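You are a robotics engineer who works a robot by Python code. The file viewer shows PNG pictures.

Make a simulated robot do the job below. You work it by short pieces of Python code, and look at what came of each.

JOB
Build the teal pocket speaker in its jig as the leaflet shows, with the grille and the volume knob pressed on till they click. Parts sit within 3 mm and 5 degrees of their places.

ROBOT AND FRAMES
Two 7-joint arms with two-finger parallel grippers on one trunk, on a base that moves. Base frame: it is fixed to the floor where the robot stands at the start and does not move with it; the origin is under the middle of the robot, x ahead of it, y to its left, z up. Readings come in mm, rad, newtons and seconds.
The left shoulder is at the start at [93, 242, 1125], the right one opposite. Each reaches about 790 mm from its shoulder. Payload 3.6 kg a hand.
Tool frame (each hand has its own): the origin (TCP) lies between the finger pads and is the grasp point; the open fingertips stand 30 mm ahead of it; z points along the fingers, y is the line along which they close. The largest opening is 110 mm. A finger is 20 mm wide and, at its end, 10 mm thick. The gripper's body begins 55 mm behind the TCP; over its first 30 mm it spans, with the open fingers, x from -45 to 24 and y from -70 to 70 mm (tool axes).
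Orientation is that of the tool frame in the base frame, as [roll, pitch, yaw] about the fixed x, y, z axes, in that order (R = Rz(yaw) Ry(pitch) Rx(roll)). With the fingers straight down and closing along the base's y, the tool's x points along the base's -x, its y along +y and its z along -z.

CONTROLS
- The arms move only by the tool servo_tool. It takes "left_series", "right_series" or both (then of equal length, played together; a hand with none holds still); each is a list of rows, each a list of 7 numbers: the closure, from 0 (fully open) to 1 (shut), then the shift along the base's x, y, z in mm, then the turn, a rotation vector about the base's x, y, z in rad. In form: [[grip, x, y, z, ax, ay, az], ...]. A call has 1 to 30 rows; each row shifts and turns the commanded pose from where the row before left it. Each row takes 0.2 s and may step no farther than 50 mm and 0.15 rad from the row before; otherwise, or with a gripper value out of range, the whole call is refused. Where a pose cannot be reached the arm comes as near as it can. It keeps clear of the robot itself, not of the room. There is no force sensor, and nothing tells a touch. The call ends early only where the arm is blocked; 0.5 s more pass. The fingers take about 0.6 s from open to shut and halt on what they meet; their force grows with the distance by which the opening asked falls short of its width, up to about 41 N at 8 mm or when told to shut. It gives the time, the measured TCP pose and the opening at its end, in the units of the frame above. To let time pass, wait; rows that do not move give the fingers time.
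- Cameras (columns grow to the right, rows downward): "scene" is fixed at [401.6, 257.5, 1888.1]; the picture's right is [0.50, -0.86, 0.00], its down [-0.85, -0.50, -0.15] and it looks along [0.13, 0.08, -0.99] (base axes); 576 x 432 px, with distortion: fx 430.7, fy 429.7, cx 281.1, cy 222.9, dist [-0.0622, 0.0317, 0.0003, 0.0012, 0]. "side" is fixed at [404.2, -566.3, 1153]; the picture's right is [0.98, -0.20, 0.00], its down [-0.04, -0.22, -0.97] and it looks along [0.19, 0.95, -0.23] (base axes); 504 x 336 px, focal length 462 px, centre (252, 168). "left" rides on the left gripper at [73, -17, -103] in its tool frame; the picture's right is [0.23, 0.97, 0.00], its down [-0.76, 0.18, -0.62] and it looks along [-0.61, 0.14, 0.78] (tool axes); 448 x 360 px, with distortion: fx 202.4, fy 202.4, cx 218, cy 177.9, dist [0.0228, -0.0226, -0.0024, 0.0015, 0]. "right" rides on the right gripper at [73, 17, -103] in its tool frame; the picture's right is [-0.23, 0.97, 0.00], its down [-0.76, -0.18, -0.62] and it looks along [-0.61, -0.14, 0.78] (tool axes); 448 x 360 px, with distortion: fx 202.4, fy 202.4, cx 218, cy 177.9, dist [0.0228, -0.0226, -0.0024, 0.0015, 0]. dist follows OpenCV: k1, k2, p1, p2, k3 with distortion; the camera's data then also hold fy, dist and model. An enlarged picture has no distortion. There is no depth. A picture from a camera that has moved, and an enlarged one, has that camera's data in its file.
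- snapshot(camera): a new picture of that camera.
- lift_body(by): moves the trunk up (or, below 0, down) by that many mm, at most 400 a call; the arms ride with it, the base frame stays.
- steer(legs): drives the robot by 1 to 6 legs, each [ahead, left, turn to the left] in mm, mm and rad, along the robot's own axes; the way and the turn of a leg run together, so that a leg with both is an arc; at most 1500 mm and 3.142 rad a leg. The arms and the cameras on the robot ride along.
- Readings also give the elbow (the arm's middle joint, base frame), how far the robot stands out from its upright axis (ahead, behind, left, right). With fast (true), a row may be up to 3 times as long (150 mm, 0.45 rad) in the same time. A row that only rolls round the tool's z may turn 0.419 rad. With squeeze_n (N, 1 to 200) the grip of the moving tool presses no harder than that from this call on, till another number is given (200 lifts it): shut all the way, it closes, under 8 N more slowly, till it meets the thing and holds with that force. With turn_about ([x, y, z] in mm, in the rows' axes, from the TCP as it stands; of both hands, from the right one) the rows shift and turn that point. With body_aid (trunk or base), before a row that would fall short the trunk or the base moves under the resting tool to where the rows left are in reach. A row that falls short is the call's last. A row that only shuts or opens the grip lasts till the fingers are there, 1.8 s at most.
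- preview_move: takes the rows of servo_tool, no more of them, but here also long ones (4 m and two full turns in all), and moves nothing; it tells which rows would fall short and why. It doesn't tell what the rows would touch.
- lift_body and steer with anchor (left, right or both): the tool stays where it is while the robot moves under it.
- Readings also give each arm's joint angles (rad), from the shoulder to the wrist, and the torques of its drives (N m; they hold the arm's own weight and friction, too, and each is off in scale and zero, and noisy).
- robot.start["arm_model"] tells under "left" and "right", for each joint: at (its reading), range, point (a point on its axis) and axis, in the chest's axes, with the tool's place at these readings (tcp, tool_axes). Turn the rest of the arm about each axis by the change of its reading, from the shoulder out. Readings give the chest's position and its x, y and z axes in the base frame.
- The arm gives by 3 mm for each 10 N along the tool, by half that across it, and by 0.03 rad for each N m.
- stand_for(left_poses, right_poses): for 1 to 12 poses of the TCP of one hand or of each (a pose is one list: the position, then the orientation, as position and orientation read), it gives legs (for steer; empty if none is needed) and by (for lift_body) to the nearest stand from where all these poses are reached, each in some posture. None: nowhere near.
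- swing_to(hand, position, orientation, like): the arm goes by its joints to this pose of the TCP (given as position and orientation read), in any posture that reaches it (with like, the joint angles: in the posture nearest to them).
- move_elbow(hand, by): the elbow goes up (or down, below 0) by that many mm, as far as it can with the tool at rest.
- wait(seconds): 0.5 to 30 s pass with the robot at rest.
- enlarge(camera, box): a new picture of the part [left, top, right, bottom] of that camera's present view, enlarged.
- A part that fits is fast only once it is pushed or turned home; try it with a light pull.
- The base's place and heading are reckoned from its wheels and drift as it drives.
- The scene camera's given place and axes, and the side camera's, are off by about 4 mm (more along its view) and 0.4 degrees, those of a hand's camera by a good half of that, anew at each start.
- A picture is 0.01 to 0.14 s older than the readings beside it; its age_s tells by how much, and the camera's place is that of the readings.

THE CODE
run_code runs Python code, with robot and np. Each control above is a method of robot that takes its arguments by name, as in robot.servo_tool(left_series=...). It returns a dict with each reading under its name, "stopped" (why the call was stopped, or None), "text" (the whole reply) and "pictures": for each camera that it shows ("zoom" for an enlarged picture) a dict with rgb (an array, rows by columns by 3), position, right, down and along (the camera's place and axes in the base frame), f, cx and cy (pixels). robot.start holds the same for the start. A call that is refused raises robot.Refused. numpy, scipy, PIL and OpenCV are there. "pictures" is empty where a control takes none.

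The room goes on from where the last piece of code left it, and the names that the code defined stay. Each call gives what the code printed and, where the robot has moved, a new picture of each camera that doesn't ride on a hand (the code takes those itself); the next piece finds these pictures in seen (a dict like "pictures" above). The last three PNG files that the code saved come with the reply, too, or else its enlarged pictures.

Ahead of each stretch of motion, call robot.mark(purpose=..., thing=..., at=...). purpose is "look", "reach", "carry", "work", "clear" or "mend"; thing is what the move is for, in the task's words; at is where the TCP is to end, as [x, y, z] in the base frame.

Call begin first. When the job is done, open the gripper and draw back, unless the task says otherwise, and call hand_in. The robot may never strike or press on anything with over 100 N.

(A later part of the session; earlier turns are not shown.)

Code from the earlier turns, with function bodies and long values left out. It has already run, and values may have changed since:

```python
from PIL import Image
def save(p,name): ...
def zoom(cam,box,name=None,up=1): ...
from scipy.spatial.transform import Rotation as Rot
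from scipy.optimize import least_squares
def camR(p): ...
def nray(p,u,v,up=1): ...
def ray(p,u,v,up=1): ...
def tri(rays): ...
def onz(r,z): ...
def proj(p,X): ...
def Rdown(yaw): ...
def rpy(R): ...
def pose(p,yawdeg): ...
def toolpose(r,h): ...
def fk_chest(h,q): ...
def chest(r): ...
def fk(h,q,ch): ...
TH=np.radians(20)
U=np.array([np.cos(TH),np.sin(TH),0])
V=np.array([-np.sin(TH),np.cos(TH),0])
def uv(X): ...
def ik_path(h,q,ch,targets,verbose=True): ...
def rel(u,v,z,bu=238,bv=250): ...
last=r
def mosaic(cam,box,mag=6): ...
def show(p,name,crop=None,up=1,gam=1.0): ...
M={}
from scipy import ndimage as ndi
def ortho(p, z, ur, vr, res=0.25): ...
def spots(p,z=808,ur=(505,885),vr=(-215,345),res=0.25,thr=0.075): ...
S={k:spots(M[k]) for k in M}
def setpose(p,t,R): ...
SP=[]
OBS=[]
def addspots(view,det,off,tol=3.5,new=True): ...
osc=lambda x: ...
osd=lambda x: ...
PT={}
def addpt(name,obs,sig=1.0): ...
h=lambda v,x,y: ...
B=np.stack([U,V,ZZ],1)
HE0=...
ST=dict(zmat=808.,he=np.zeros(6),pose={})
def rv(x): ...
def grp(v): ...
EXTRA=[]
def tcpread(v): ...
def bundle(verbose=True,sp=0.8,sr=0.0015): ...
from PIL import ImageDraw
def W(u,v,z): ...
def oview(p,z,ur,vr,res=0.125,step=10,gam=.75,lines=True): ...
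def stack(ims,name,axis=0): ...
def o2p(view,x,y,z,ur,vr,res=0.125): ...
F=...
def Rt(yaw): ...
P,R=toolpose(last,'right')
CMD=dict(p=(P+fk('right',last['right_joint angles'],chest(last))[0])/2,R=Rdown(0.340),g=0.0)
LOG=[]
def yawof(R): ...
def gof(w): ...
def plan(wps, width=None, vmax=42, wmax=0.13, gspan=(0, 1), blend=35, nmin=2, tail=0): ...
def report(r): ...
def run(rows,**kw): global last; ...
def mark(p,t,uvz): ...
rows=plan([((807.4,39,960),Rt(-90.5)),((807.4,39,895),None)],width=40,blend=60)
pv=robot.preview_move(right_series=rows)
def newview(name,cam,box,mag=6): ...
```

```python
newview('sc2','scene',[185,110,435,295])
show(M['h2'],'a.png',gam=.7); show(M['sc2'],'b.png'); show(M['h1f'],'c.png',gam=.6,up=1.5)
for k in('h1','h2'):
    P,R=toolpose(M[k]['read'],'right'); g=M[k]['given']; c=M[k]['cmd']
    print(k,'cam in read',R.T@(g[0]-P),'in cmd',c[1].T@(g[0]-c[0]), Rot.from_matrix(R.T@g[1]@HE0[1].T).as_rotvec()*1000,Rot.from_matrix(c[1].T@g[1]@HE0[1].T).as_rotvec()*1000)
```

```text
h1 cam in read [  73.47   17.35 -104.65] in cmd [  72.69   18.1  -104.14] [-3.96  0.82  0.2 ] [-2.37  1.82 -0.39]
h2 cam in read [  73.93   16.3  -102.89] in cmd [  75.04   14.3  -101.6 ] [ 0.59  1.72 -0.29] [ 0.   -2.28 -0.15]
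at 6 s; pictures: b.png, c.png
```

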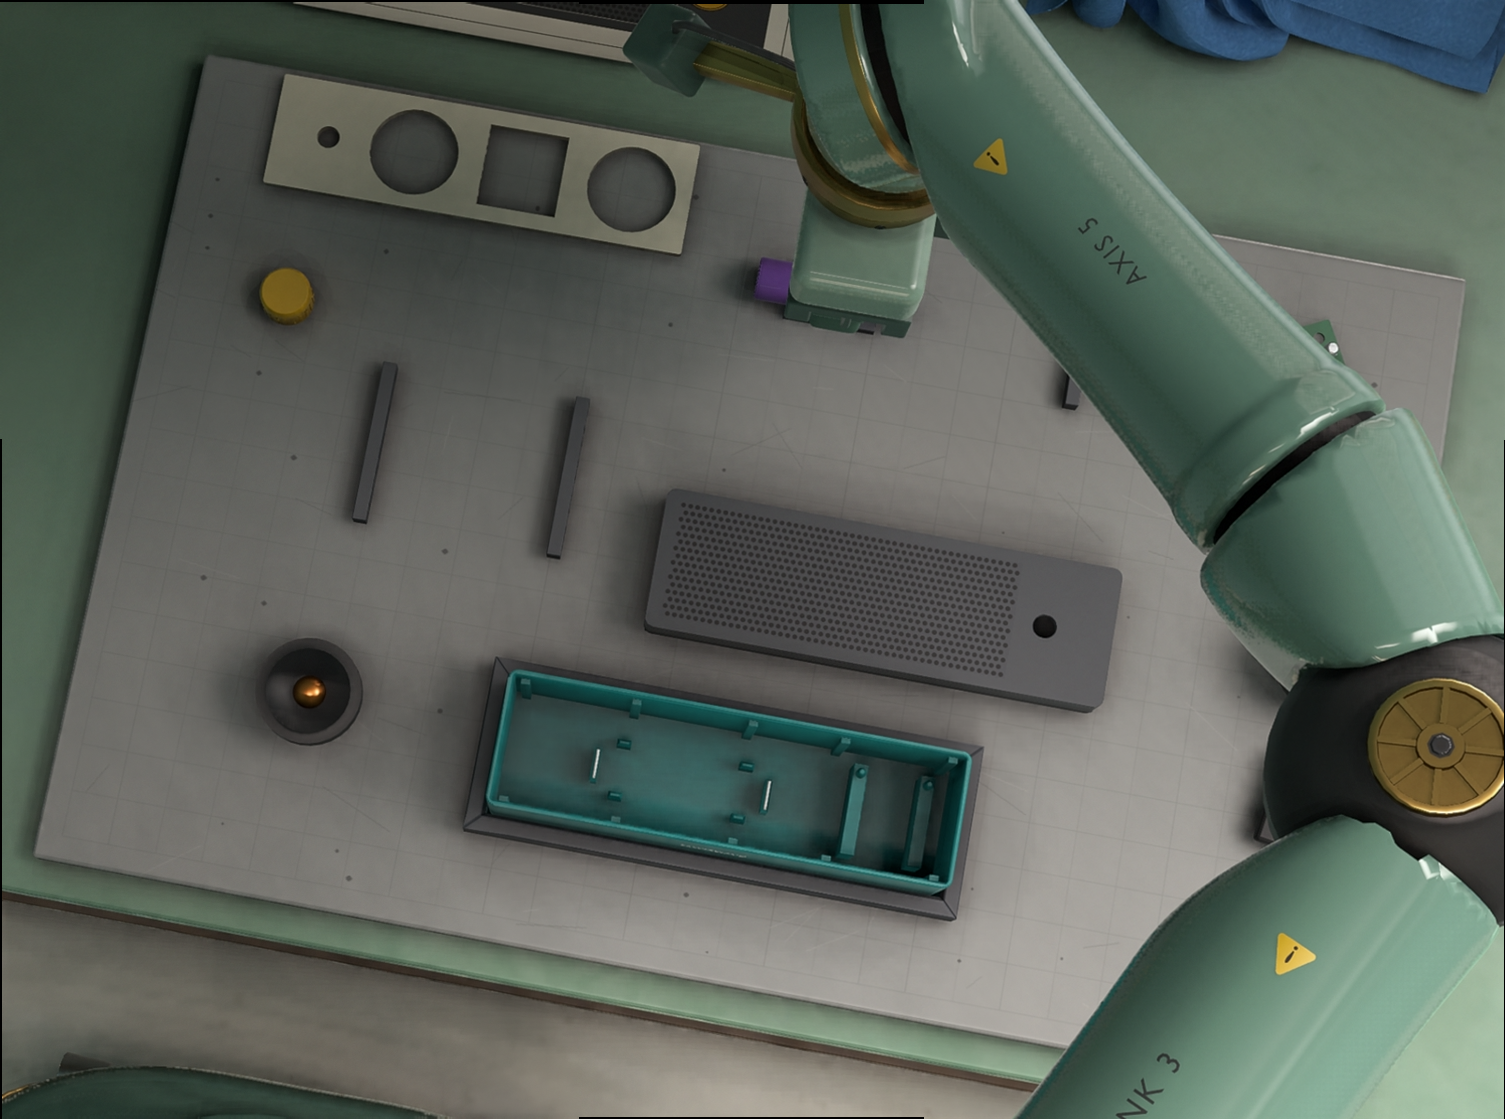

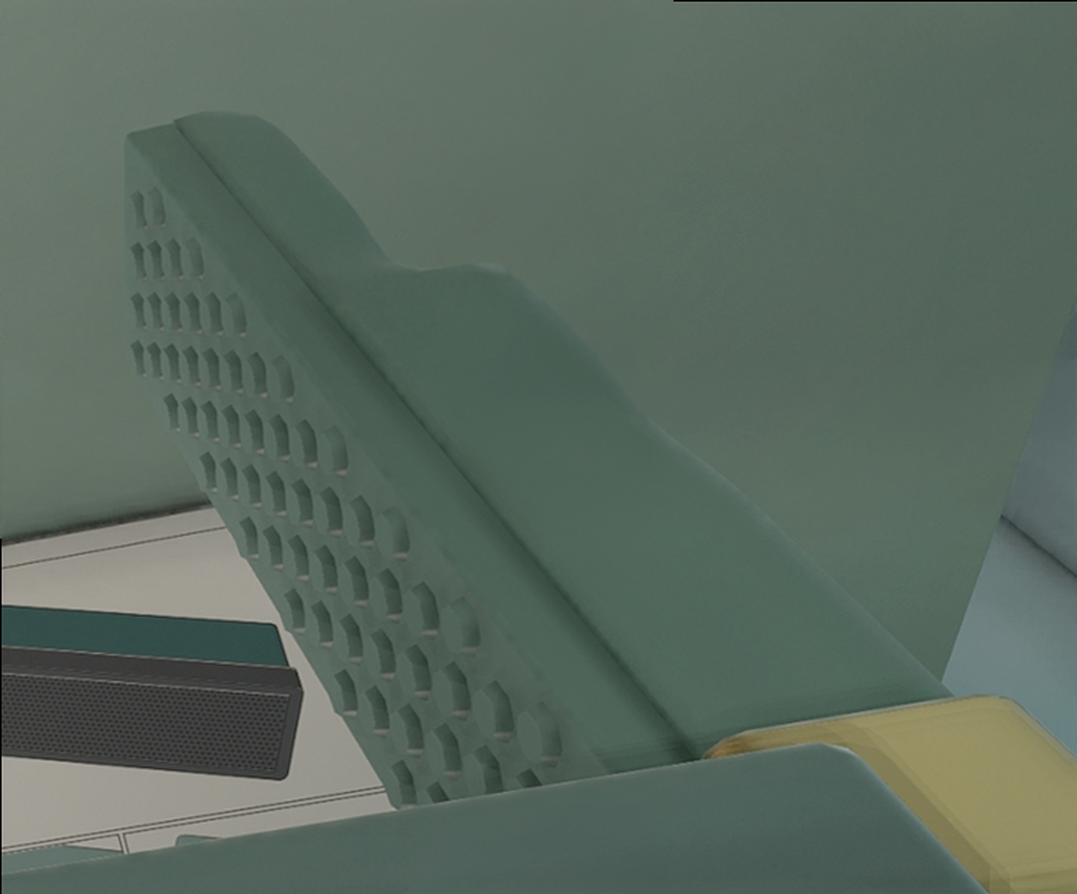

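```python
print(M['h2']['rgb'].shape)
show(M['h2'],'a.png',gam=.7,up=0.75)
S['h2']=spots(M['h2'],ST['zmat']); S['sc2']=spots(M['sc2'],ST['zmat'])
for k in('h2','sc2'):
    for px,xy,sz in S[k]:
        d=[np.linalg.norm(xy-s) for s in SP]; i=int(np.argmin(d)); print(k,px,xy,sz.round(1),i,xy-SP[i])
```

```text
(1416, 2063, 3)
h2 [1119.    651.31] [830.63  44.64] 2.4 0 [-4.34  1.81]
h2 [638.8  259.14] [779.18 108.09] 2.5 4 [-4.01  1.51]
h2 [358.4 628.6] [719.87  74.8 ] 2.0 10 [-3.8   1.68]
sc2 [1118.37  185.  ] [879.48 -76.11] 0.8 24 [ 36.1  -89.81]
sc2 [217.06 179.04] [813.54 312.62] 2.2 1 [-0.1  -0.05]
sc2 [1316.    368.99] [ 812.17 -172.19] 1.1 26 [ 2.58 25.69]
sc2 [1055.53  337.19] [806.63 -58.99] 1.4 24 [-36.75 -72.68]
sc2 [1061.99  343.24] [804.43 -62.14] 1.1 24 [-38.95 -75.83]
sc2 [210.14 215.43] [796.78 312.39] 2.4 2 [-0.1  -0.03]
sc2 [385.8  251.08] [794.24 234.  ] 2.8 3 [-0.05  0.07]
sc2 [670.05 324.28] [783.28 106.61] 2.5 4 [0.08 0.03]
sc2 [206.96 247.34] [782.36 310.95] 2.1 5 [-0.07 -0.05]
sc2 [258.49 372.56] [731.12 278.15] 2.6 9 [-0.08 -0.01]
sc2 [723.54 469.56] [723.64  73.16] 2.0 10 [-0.03  0.04]
sc2 [1002.75  532.26] [717.26 -49.22] 1.2 29 [0.13 0.1 ]
sc2 [293.31 457.17] [696.92 256.26] 3.0 12 [-0.04  0.07]
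sc2 [1127.88  616.81] [ 690.12 -107.26] 1.1 30 [0.04 0.03]
sc2 [444.54 550.97] [667.75 184.83] 2.9 13 [0.04 0.01]
sc2 [203.14 577.19] [638.67 284.23] 3.0 14 [0.01 0.05]
sc2 [263.54 602.86] [632.21 256.72] 2.6 15 [0.02 0.04]
sc2 [1061.24  958.24] [ 541.76 -100.22] 1.2 16 [ 0.07 -0.03]
sc2 [685.69 894.38] [540.92  58.83] 2.4 17 [-0.02 -0.05]
sc2 [222.17 823.23] [536.69 255.9 ] 1.4 18 [-0.05 -0.01]
sc2 [336.56 850.49] [533.73 206.38] 1.9 19 [-0.02  0.02]
sc2 [958.76 960.44] [533.45 -58.15] 1.9 20 [ 0.01 -0.12]
sc2 [348.38 877.91] [523.27 199.35] 2.9 22 [-0.    0.05]
sc2 [706.58 951.73] [518.82  46.26] 1.1 23 [-0.04 -0.09]
at 6 s; pictures: a.png
```

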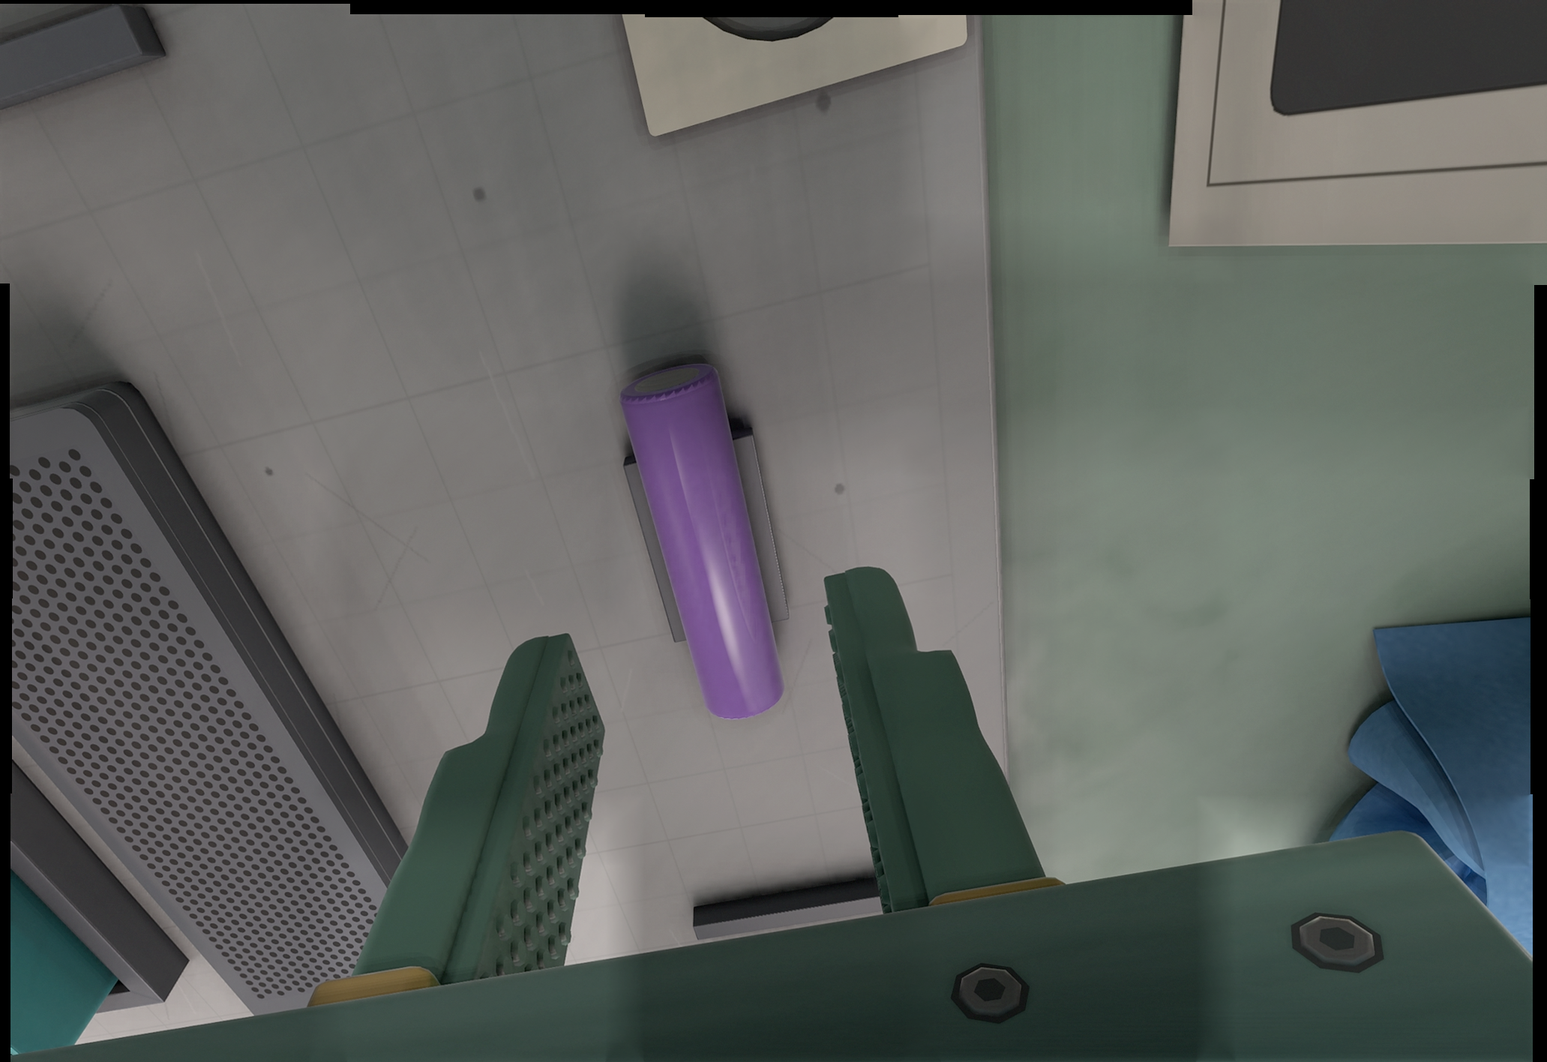

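```python
def crops(items,name,half=40,up=5,gam=.6,cols=4):
    ims=[]
    for v,x,y in items:
        a=M[v]['rgb']; x,y=int(round(x)),int(round(y))
        a=np.pad(a,((half,half),(half,half),(0,0)))[y:y+2*half+1,x:x+2*half+1].astype(float)
        lo,hi=np.percentile(a,1),np.percentile(a,99.5); a=np.clip((a-lo*.7)/(hi-lo*.7+1e-6),0,1)**gam*255
        im=Image.fromarray(a.astype(np.uint8)).resize(((2*half+1)*up,)*2,Image.BICUBIC); d=ImageDraw.Draw(im,'RGBA'); c=(half+.5)*up
        for k in range(-half+half%10,half+1,10):
            al=150 if k==0 else 45
            d.line([c+k*up,0,c+k*up,im.height],fill=(255,255,0,al)); d.line([0,c+k*up,im.width,c+k*up],fill=(255,255,0,al))
        d.text((3,3),f'{v} {x},{y}',fill=(255,60,60,255)); d.rectangle([0,0,im.width-1,im.height-1],outline=(0,0,0,255)); ims.append(np.array(im))
    while len(ims)%cols: ims.append(np.zeros_like(ims[0]))
    Image.fromarray(np.concatenate([np.concatenate(ims[i:i+cols],1) for i in range(0,len(ims),cols)],0)).save(name)
crops([('h2',569/.75,633/.75),('h2',604/.75,730/.75),('h2',825/.75,578/.75),('h1',916,948),('h1',982,1066),('h1f',84,90),('h1f',85,241),('sd2',273,491),('sd2',328,458),('sd2',362,472),('sd_f1',164,308),('sd_f1',211,307),('sd_f1',296,311)],'a.png',half=30,up=5,cols=5)
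crops([('h2',1170/.75,246/.75),('sc2',796,91),('sd1',1244,208),('h1',1138,1135),('h2',1208/.75,185/.75),('sc2',777,75),('sd1',1231,181),('h1',1155,1146),('h2',824/.75,102/.75),('sc2',696,197),('h2',74/.75,454/.75),('sc2',684,505),('h2',625/.75,464/.75),('h2',675/.75,641/.75),('sd1',1043,234)],'b.png',half=30,up=5,cols=5)
```

```text
at 6 s; pictures: a.png, b.png
```

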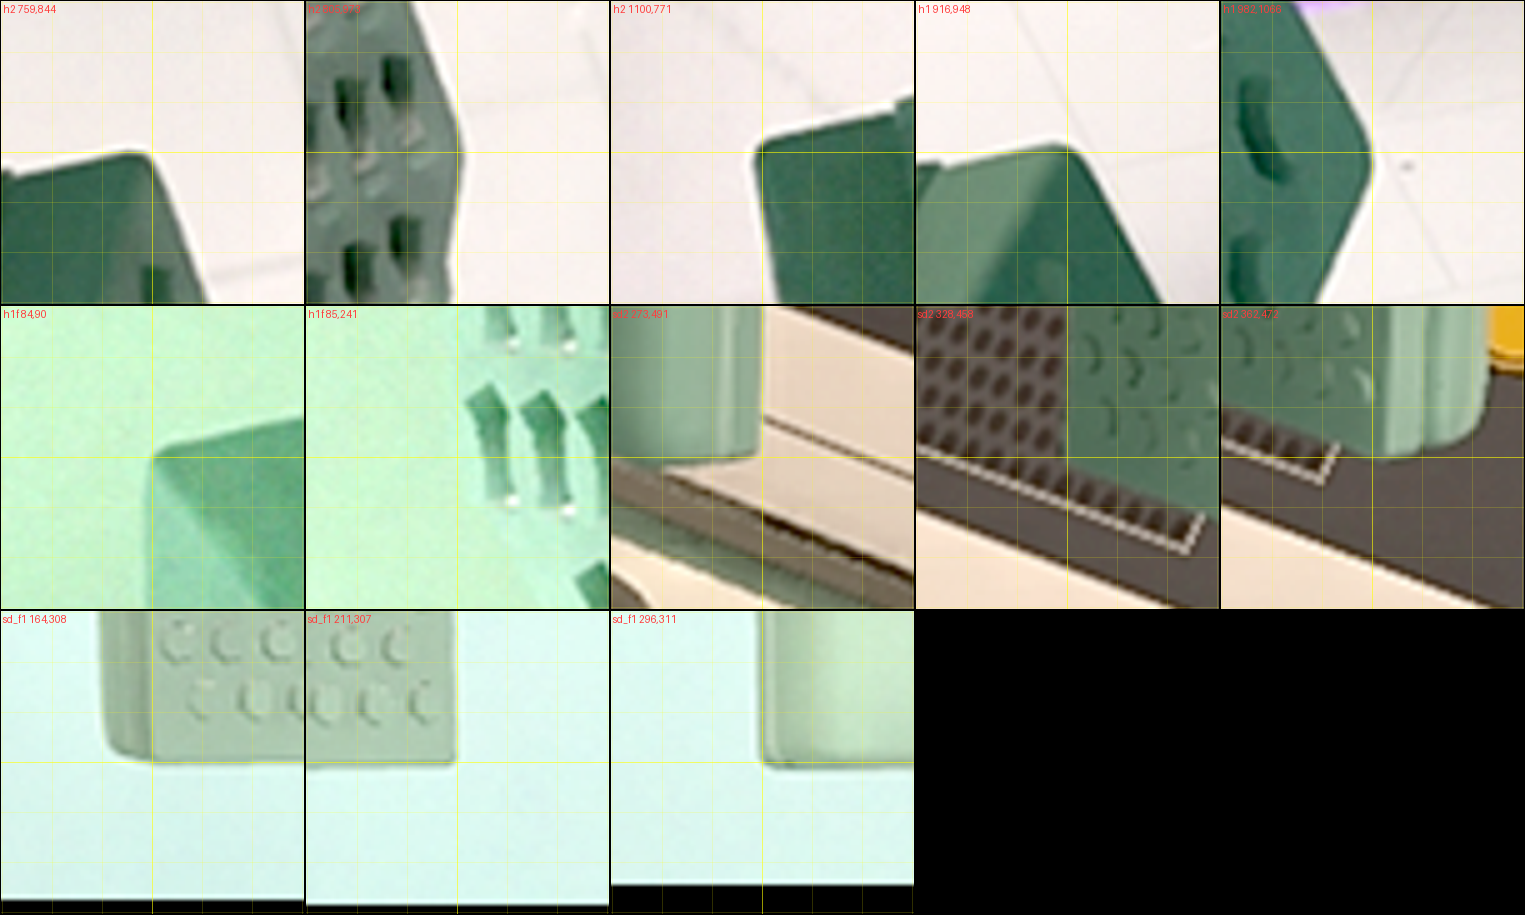

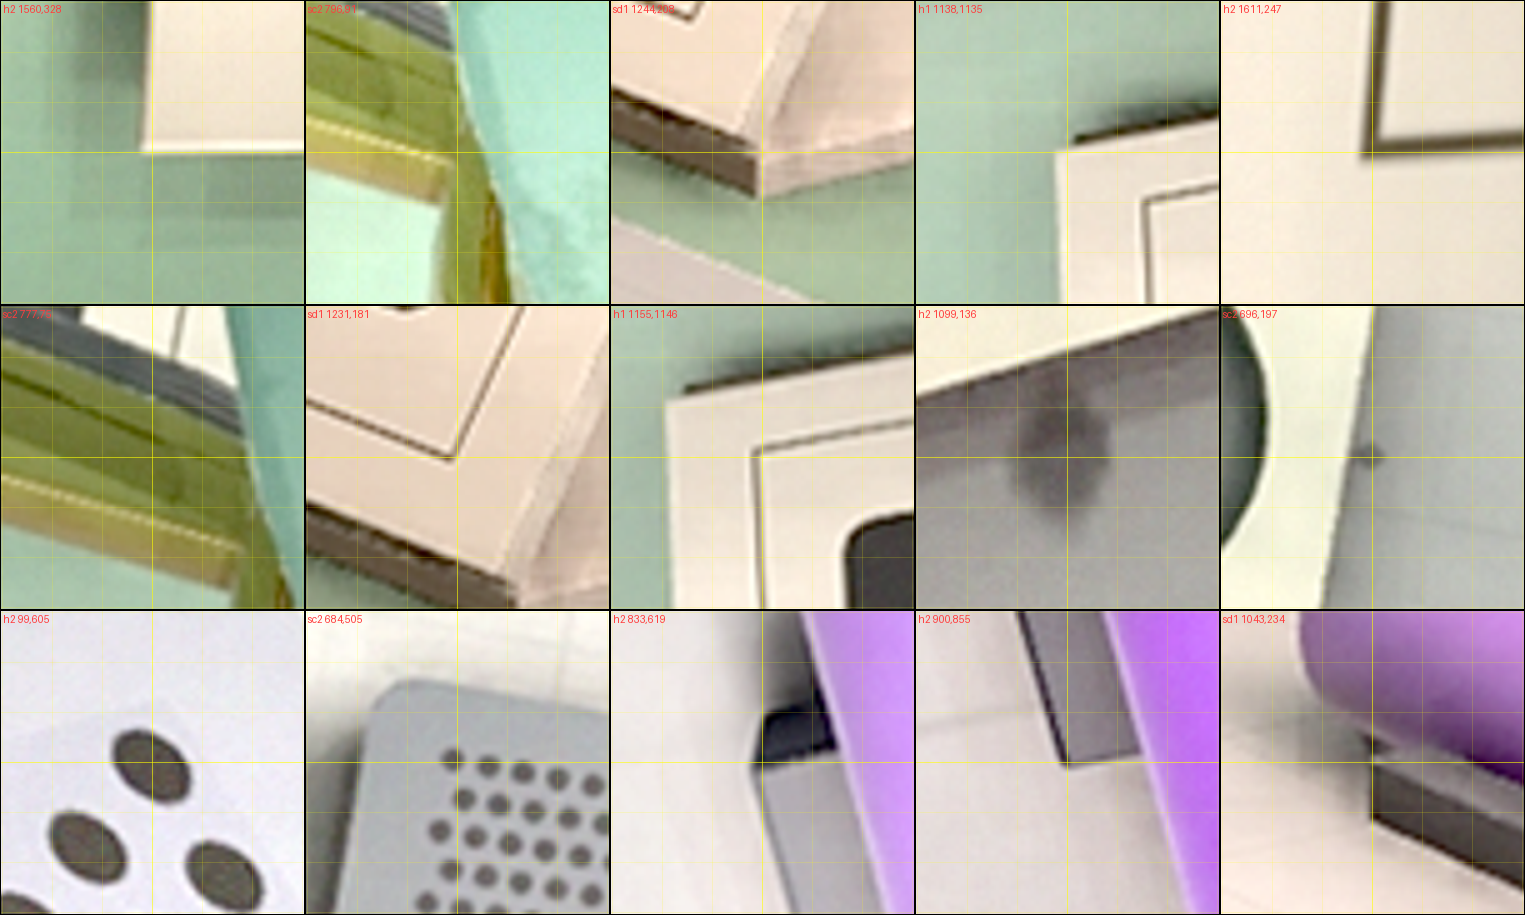

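```python
def tcpread(v):
    m=M[v]; r=m['read']; P,R=toolpose(r,'right'); Pf,Rf=fk('right',r['right_joint angles'],chest(r))[:2]
    Rg=m['given'][1]@HE0[1].T; Pg=m['given'][0]-Rg@HE0[0]
    return (P+Pf+Pg)/3, Rot.from_matrix([R,Rg,Rf]).mean().as_matrix()
_tc={}
def tcpread(v,_f=tcpread):
    if v not in _tc: _tc[v]=_f(v)
    return _tc[v]
for i,px in((0,(1119,651.3)),(4,(638.8,259.14)),(10,(358.4,628.6))): OBS.append(('h2',i,np.array(px),0.7))
addspots('sc2',S['sc2'],lambda x:0*x,tol=.6,new=False)
addpt('leaf',[('h2',1610.5,246),('sd1',1230,181),('h1',1153,1144.7),('sc1',777,75)][:3],1)
addpt('spotb',[('h2',1097.3,136),('sc2',695.5,196.7)],1)
addpt('gdot1',[('h2',99,606),('sc2',683.2,504.3)],.7)
addpt('brail',[('h2',831.3,620.5),('sd1',1042.7,234)],1)
FO=[('h2','h2',1,-1,758.5,843.3),('h2','h2',-1,-1,807,972.5),('h2','h2',1,1,1098.3,769.5),('h1','h1',1,-1,917.5,946.3),('h1','h1',-1,-1,983,1067.5),('h1f','h1',1,1,83.5,89.3),
('sd2','h2',-1,-1,272.5,491),('sd2','h2',1,1,328,459.5),('sd2','h2',-1,1,365,472.5),('sd_f1','h1',1,1,164,308.5),('sd_f1','h1',-1,1,210.5,308.2),('sd_f1','h1',1,-1,295.7,312.3)]
PT['fing']=np.array([10.,1,0]); OBS.append(('h1','fing',np.array([0.,0]),1e9))
def pj(p,t,R,X):
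    c=(X-t)@R; return np.array([c[0]/c[2]*p['f']+p['cx'],c[1]/c[2]*p['f']+p['cy']])
def toolfromcam(t,R,he): Rr=R@he[1].T; return t-Rr@he[0],Rr
WID={'h1':110.,'h2':40.2}
def fres(env):
    a,b,c=env['X']['fing']; out=[]
    for v,hv,sx,sy,x,y in FO:
        P,R=toolfromcam(*env['ps'][hv][:2],env['he']); X=P+R@np.array([sx*a,sy*(WID[hv]/2+b),30])
        g=M[v]['cam'] if M[v]['cam']!='right' else hv
        out+=list(pj(M[v],*env['ps'][g][:2],X)-[x,y])
    ST['fres']=np.array(out).reshape(-1,2)
    return np.r_[out,c]
EXTRA[:]=[fres]
bundle(sp=0.6); print(PT['fing']); print(ST['fres'].T)
def toolof(v): return toolfromcam(M[v]['position'],camR(M[v]),ST['HE'])
def where(v):
    P,R=toolof(v); c=M[v]['cmd']; print(v,'TCP',uv(P),'tip',uv(P+30*R[:,2]),'yaw',round(yawof(R),2),'true-cmd',uv(P-c[0]),'rot(deg)',uv(np.degrees(Rot.from_matrix(R@c[1].T).as_rotvec())))
where('h1'); where('h2')
for n in('rib1','rib5','ribn1','ribn5','baf1','baf3','shaft'): print(n,PT[n])
```

```text
zmat 812.43 he [-1.4   1.74  0.9  -0.08  0.54  2.73] cost 20.5
 pose h1 [ 0.55  1.02 -1.98 -1.69 -0.53 -2.96] [-0.3  -0.35 -0.36 -0.18  0.04 -0.24]
 pose h2 [ 3.12 -0.93 -0.    0.07 -0.53 -2.47] [ 0.31  0.36  0.37  0.42  0.3  -0.41]
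 pose scene [-2.97 -8.72 -0.83 -5.3  -0.73 -7.52] 
 pose side [-7.16 -3.21  0.42 -0.8   2.64 -3.06] 
 rms/max {'h1': (117.41, 872.1), 'sc1': (0.1, 0.2), 'sc_box': (0.52, 2.1), 'sc_pcb': (0.28, 0.6), 'sc_drv': (0.02, 0.0), 'sc_baf': (0.43, 1.2), 'sd1': (0.11, 0.5), 'sd_box': (0.42, 0.8), 'sd_baf': (0.34, 0.8), 'sd_r': (0.32, 0.4), 'sd_mid': (0.42, 0.5), 'h2': (0.09, 0.2), 'sc2': (0.1, 0.2)}
[ 9.64  0.78 -0.  ]
[[-0.36 -0.28  0.86  0.24  0.77 -0.46 -0.54 -0.26 -0.99  0.49  0.54  0.29]
 [ 0.34  0.33  0.   -0.17 -0.25 -0.31  0.19 -0.31  0.06 -0.31 -0.46  0.01]]
h1 TCP [ 631.89  259.15 1167.22] tip [ 631.85  259.16 1137.22] yaw -0.51 true-cmd [-0.37  0.2  -0.04] rot(deg) [0.03 0.08 0.01]
h2 TCP [805.67  40.23 894.7 ] tip [805.68  40.14 864.7 ] yaw -90.48 true-cmd [-1.73  1.23 -0.3 ] rot(deg) [-0.17 -0.02  0.02]
rib1 [611.28 140.01 856.39]
rib5 [608.87 -35.58 856.59]
ribn1 [563.12 140.7  855.93]
ribn5 [560.66 -34.85 856.7 ]
baf1 [814.66 291.75 816.12]
baf3 [862.53 107.54 816.04]
shaft [ 804.22 -164.35  861.5 ]
at 6 s; pictures: none, as the robot has not moved
```

```python
for n,(a,b) in F.items():
    if n.startswith('rib'): continue
    # pixels of the earlier picks, through the camera poses of that time
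    pass
import copy
old={'h1':np.array([0.66,0.13,-1.96,-1.21,-0.09,0.73]),'sc_box':np.array([-2.06,-11.,0.96,-4.56,-0.43,-3.68])}
def oldpx(v,x,y):
    p=dict(M[v]); d=old[v]; setpose(p,p['given'][0]+d[:3],rv(d[3:]/1000)@p['given'][1])
    q=proj(p,W(622-y*.125,155-x*.125,858.8))[0]; return (v,q[0],q[1])
for n,(a,b) in F.items():
    if not n.startswith('rib'): addpt(n,[oldpx('h1',a[0]-.5,a[1]-.5),oldpx('sc_box',b[0]-.5,b[1]-576.5)],1.5)
bundle(False,sp=.6)
def edgefit(model,x0,views,rng=(8,5,3),sig=None,draw=None,minc=6,verbose=True,drawkw={}):
    # model(x,view)-> list of Nx3 polylines in bench coordinates
    x=np.array(x0,float); imgs={v:ndi.gaussian_filter(np.sqrt(M[v]['rgb'].astype(np.float32)*255),(0.8,0.8,0)) for v in views}
    def pp(x,v):
        L=[proj(M[v],np.asarray(l)@B.T) for l in model(x,v)]
        return np.vstack(L),np.vstack([np.gradient(l,axis=0) for l in L])
    for k in rng:
        tg={}
        for v in views:
            q,t=pp(x,v); n=np.c_[-t[:,1],t[:,0]]; n/=np.linalg.norm(n,axis=1)[:,None]+1e-9
            s=np.arange(-k-1,k+1.01,.25); G=q[:,None]+s[None,:,None]*n[:,None]
            pr=np.stack([ndi.map_coordinates(imgs[v][...,c],[G[...,1],G[...,0]],order=1) for c in range(3)],-1)
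            g=np.linalg.norm(pr[:,4:]-pr[:,:-4],axis=-1); s2=s[2:-2]; g=ndi.gaussian_filter1d(g,1.5,axis=1)
            j=(g*np.exp(-.5*(s2/(1.2*k))**2)).argmax(1); ok=(g[np.arange(len(j)),j]>minc)&(j>0)&(j<len(s2)-1)
            ok&=(q[:,0]>5)&(q[:,1]>5)&(q[:,0]<imgs[v].shape[1]-5)&(q[:,1]<imgs[v].shape[0]-5)
            tg[v]=(q+s2[j][:,None]*n,n,ok)
        def res(x,d=False):
            o={v:((pp(x,v)[0]-tg[v][0])*tg[v][1]).sum(1)[tg[v][2]] for v in views}
            if d: return o
            o=list(o.values())
            if sig is not None: o.append((x-np.array(x0))/np.array(sig))
            return np.concatenate(o)
        x=least_squares(res,x,loss='cauchy',f_scale=0.8).x
    if verbose: print('fit',x,{v:(len(e),round(float(np.median(np.abs(e))),2) if len(e) else None) for v,e in res(x,True).items()})
    if draw: overlay(lambda v:model(x,v),views,draw,**drawkw)
    return x
def overlay(fn,views,name,size=620,gam=.6,pad=25,cols=3):
    ims=[]
    for v in views:
        L=[proj(M[v],np.asarray(l)@B.T) for l in fn(v)]; A=np.vstack(L); hh,ww=M[v]['rgb'].shape[:2]
        lo=np.maximum(A.min(0)-pad,0).astype(int); hi=np.minimum(A.max(0)+pad,[ww,hh]).astype(int); s=size/max(hi-lo)
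        im=Image.fromarray((255*(M[v]['rgb'][lo[1]:hi[1],lo[0]:hi[0]]/255.)**gam).astype(np.uint8)); im=im.resize((int(im.width*s),int(im.height*s)),Image.BICUBIC); d=ImageDraw.Draw(im)
        for l in L:
            for q in (l-lo+.5)*s: d.ellipse([q[0]-1,q[1]-1,q[0]+1,q[1]+1],fill=(255,0,0))
        d.text((3,3),v,fill=(255,255,0)); c=Image.new('RGB',(size,size)); c.paste(im,(0,0)); ims.append(np.array(c))
    cols=min(cols,len(ims))
    while len(ims)%cols: ims.append(np.zeros_like(ims[0]))
    Image.fromarray(np.concatenate([np.concatenate(ims[i:i+cols],1) for i in range(0,len(ims),cols)],0)).save(name)
def seg(a,b,n=15): return np.array(a,float)+np.linspace(0,1,n)[:,None]*(np.array(b,float)-np.array(a,float))
def camuv(v): return uv(M[v]['position'])
def cyl(c,ax,r,t0,t1,v,n=15):
    ax=ax/np.linalg.norm(ax); d=camuv(v)-c; d=d-ax*(d@ax); D=np.linalg.norm(d); e1=d/D; e2=np.cross(ax,e1); cs=r/D; sn=np.sqrt(1-cs*cs)
    return [seg(c+r*(cs*e1+s*sn*e2)+ax*t0,c+r*(cs*e1+s*sn*e2)+ax*t1,n) for s in(1,-1)]
def circ(c,ax,r,a0=0,a1=360,n=30,v=None):
    ax=np.array(ax,float); ax/=np.linalg.norm(ax); e1=np.array([1.,0,0]) if v is None else camuv(v)-c; e1=e1-ax*(e1@ax); e1/=np.linalg.norm(e1); e2=np.cross(ax,e1)
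    a=np.radians(np.linspace(a0,a1,n)); return c+r*(np.cos(a)[:,None]*e1+np.sin(a)[:,None]*e2)
def batm(x,v):
    c=x[:3]; ax=np.array([np.sin(x[3]/57.3),np.cos(x[3]/57.3),0]); r,hl=x[4],x[5]; L=[]
    if v in('h2','sd2','sd1'): L+=cyl(c,ax,r,-30,30,v)[:]
    if v=='h2': L+=[circ(c+ax*hl,ax,x[6],60,300,v=v),circ(c-ax*(hl-1.3),ax,r,-60,60,v=v)][:1]
    if v=='h1': L+=[circ(c+ax*hl,ax,x[6],v=v)]+cyl(c,ax,r,0,30,v)
    if v in('sd2','sd1'): L+=[circ(c-ax*hl,ax,x[6],v=v)]
    if v=='sc1': L+=[circ(c+s*ax*(hl-1.0),ax,r-.3,*((-70,-10)),n=10,v=v) for s in()]+[cyl(c,ax,r,-30,30,v)[1]]
    return L
xb=edgefit(batm,[806.2,39.5,821.6,0.7,9.15,34,6.2],['h2','sd2','h1'],draw='a.png')
for n in('conL','conR','tabLF','tabLN','tabRF','tabRN','floor','pinL','pinR'): print(n,PT[n])
```

```text
fit [805.56  39.5  822.45   0.85   9.17  34.03   8.48] {'h2': (54, 0.26), 'sd2': (56, 0.2), 'h1': (60, 0.51)}
conL [586.88 106.46 826.99]
conR [585.72  34.48 827.49]
tabLF [597.63  96.39 825.58]
tabLN [575.39  96.63 825.33]
tabRF [596.91  44.48 825.58]
tabRN [574.74  44.84 825.83]
floor [566.61   1.59 815.79]
pinL [600.11  -1.4  841.89]
pinR [599.91 -29.46 841.63]
at 6 s; pictures: a.png
```

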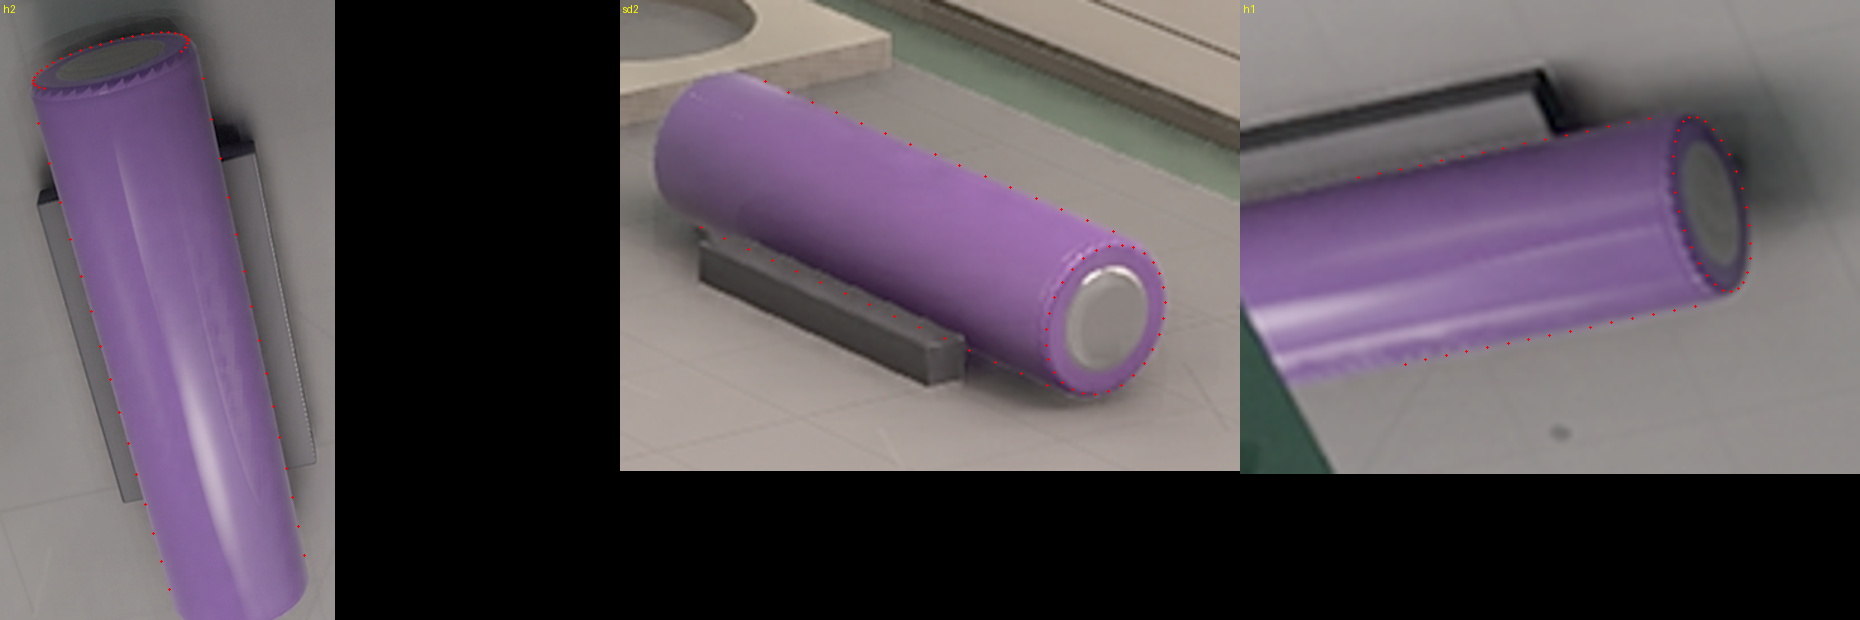

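```python
BOXYAW=-0.8
run(plan([((807.3,38.3,850.3),Rt(-90.8))],width=30,vmax=22))
newview('h3','right',[100,20,350,220]); newview('sd3','side',[290,180,374,236])
show(M['h3'],'a.png',gam=.7,up=.8); show(M['sd3'],'b.png',up=2)
```

```text
t=8.4 stop=None cmd [807.3  38.3 850.3] yaw -90.8 | read-cmd [-0.48  1.66 -1.5 ] fk-cmd [-1.16  0.24 -0.77] rot(deg) [-0.23  0.21 -0.05] w 30.3
   q [1.787, 0.576, -1.873, 1.365, -1.95, 1.531, -1.234] tau [15.98, -0.26, 7.18, -1.32, 0.15, -0.1, -0.13] chest [188.4, 344.3, 1129.1]
at 8 s; pictures: scene, side, a.png, b.png
```

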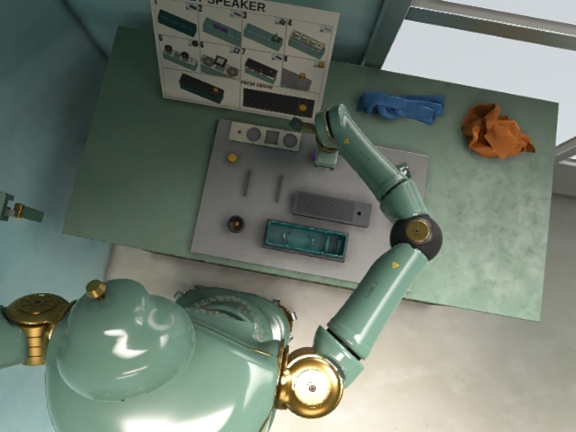

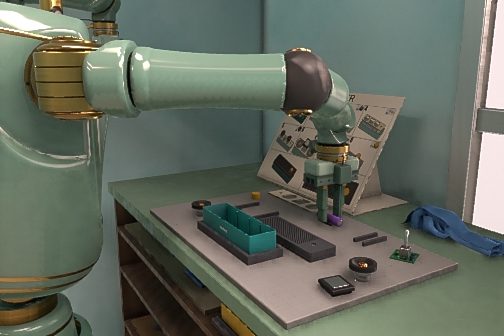

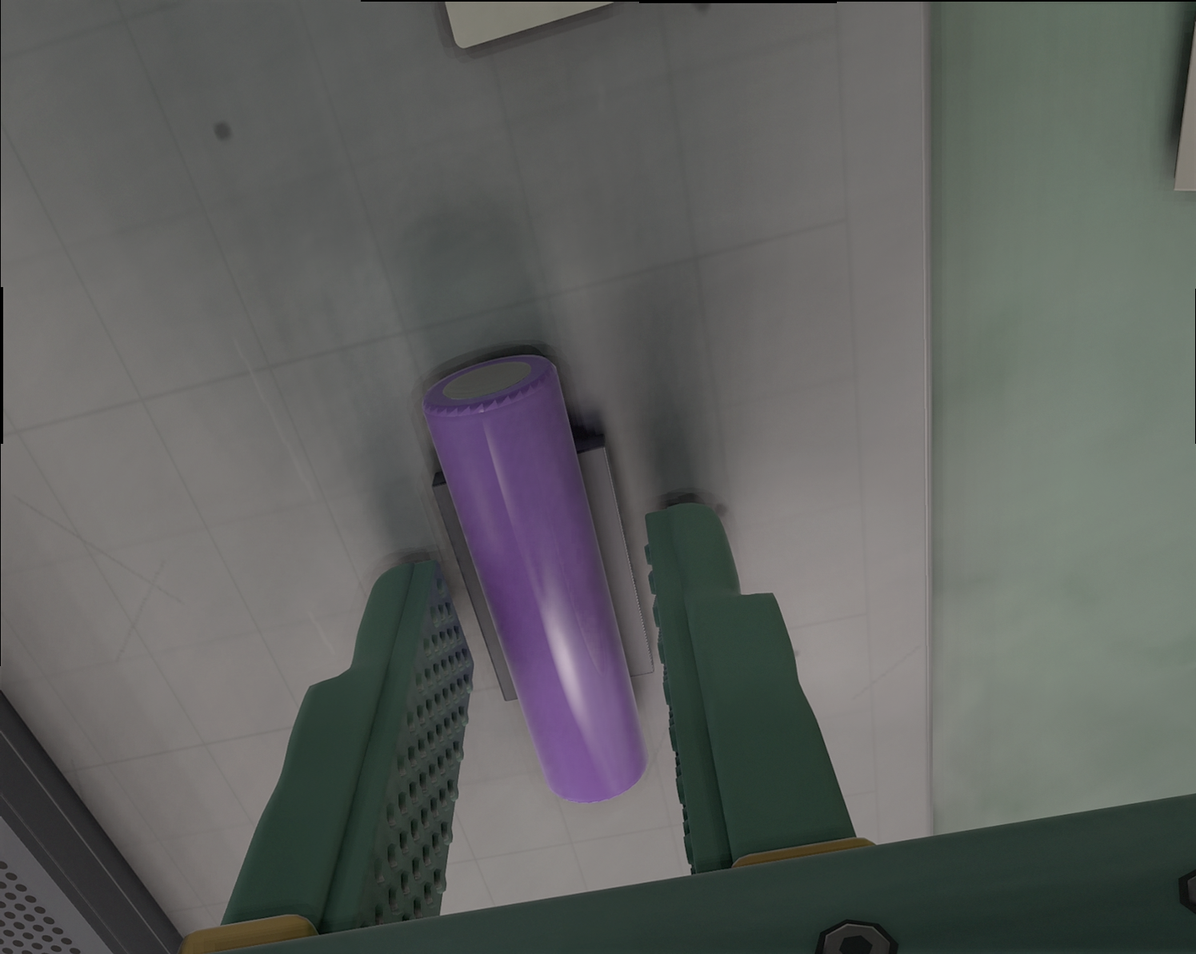

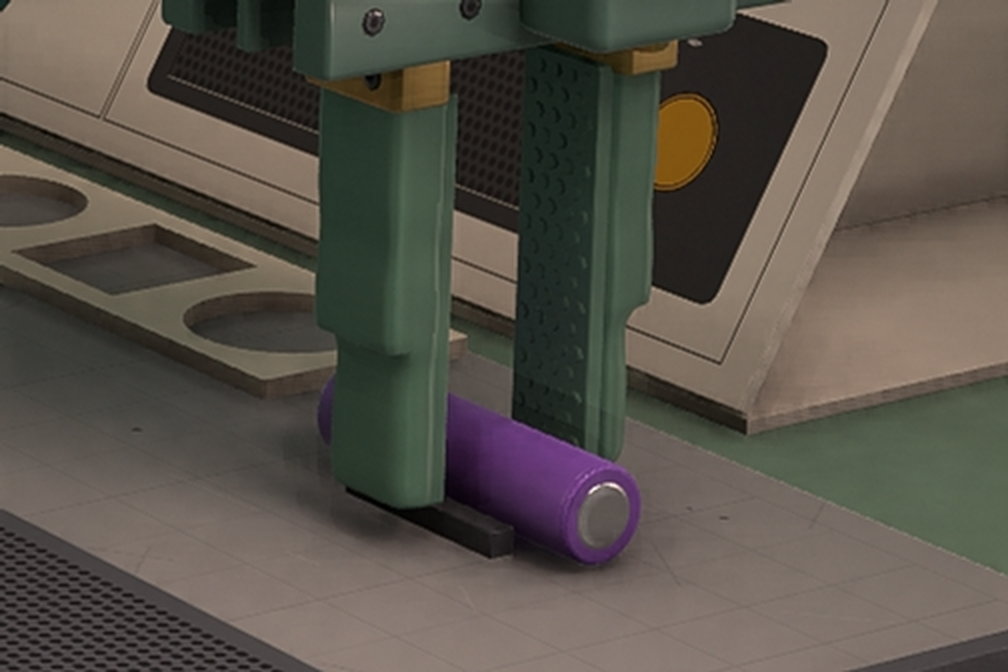

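```python
def toolview(v):
    p=dict(M[v]); setpose(p,B@ST['HE'][0],B@ST['HE'][1]); p['cam']='tool'; M[v+'t']=p; return v+'t'
def batt(x,v):
    c=x[:3]; ax=np.array([1,x[3]/57.3,x[4]/57.3]); ax/=np.linalg.norm(ax)
    return cyl(c,ax,9.17,-30,30,v)+[circ(c+ax*34.03,ax,8.48,100,260,v=v),circ(c-ax*33.5,ax,9.05,-60,60,v=v),circ(c+ax*34.03,ax,6.2,0,360,v=v)]
xt=edgefit(batt,[0,0,27.3,0,0],[toolview('h3')],sig=[5,5,5,3,.1],draw='a.png',drawkw=dict(size=900))
for nm,(u,v),xs in [('tipin',(646,514),9.64),('tipout',(722,520),9),('thin',(740,594),9),('stepout',(774,594),9.5),('mid',(799,684),9.5),('Ltipout',(372,590),9),('Lthin',(351,669),9),('Lstepout',(308,686),9.5),('Lmid',(280,785),9.5)]:
    o,d=ray(M['h3t'],u/.8,v/.8); o=uv(o); d=uv(d)
    print(nm,o+d*(xs-o[0])/d[0])
```

```text
fit [ 0.05 -0.79 27.63 -0.06 -0.31] {'h3t': (110, 0.27)}
tipin [ 9.64 16.04 29.97]
tipout [ 9.   26.34 24.26]
thin [ 9.   25.96  3.54]
stepout [ 9.5  29.78  1.12]
mid [  9.5   29.26 -17.77]
Ltipout [  9.   -25.73  25.85]
Lthin [  9.   -25.11   4.5 ]
Lstepout [  9.5  -30.3    1.59]
Lmid [  9.5  -29.23 -18.44]
at 8 s; pictures: a.png
```

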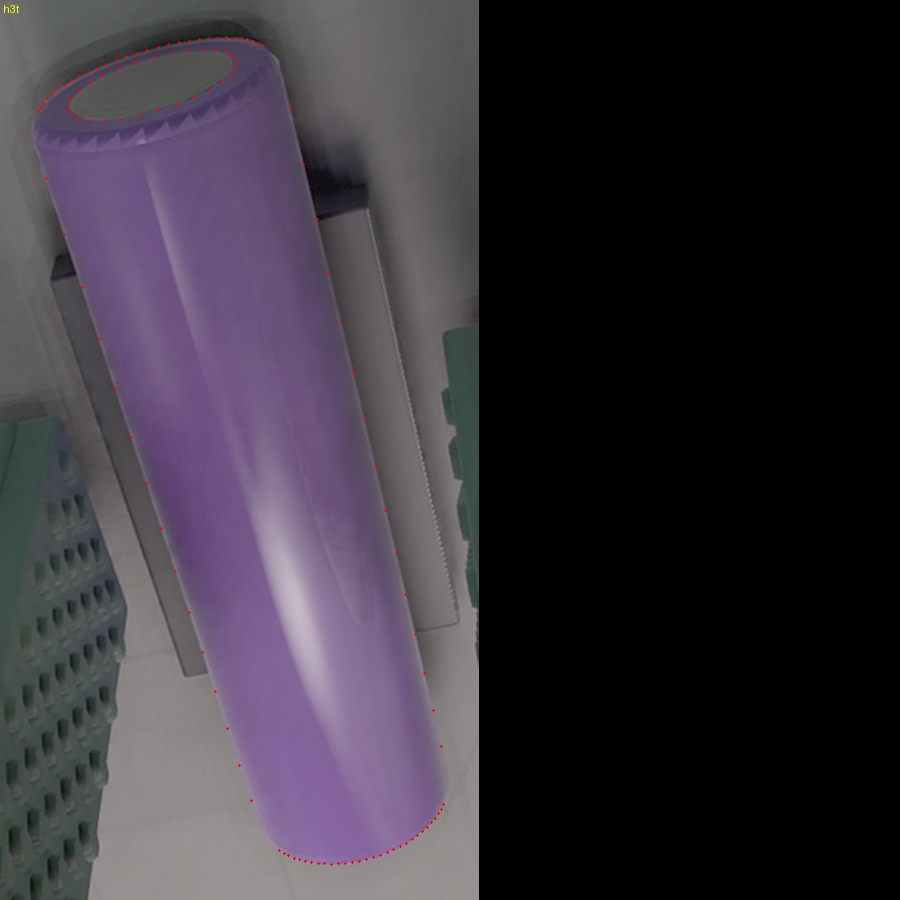

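```python
def grip(width,**kw): return run([[gof(width),0,0,0,0,0,0]],**kw)
grip(0)
mark('carry','battery',(586.2,70.5,853))
run(plan([((807.3,38.3,925),None),((586.8,70,925),None),((586.8,70,903),None)],blend=45))
newview('h4','right',[60,0,380,235]); newview('sd4','side',[190,170,290,270])
show(M['h4'],'a.png',gam=.7,up=.75); show(M['sd4'],'b.png',up=1.5)
```

```text
t=8.9 stop=None cmd [807.3  38.3 850.3] yaw -90.8 | read-cmd [-0.82  1.89 -1.3 ] fk-cmd [-1.56  0.72 -0.9 ] rot(deg) [-0.22  0.32 -0.05] w 17.1
   q [1.787, 0.576, -1.873, 1.367, -1.95, 1.531, -1.234] tau [16.18, -0.69, 7.61, -1.34, 0.08, -0.08, -0.08] chest [188.5, 344.3, 1129.1]
t=11.5 stop=None cmd [586.8  70.  903. ] yaw -90.8 | read-cmd [ 0.99  1.47 -0.2 ] fk-cmd [-0.52 -0.07 -0.02] rot(deg) [ 0.23  0.14 -0.17] w 17.1
   q [1.913, 0.887, -1.85, 2.367, -2.133, 1.658, -0.59] tau [11.06, -0.09, 6.39, -0.29, 0.04, 0.06, -0.14] chest [188.3, 344.3, 1129.1]
at 12 s; pictures: scene, side, a.png, b.png
```

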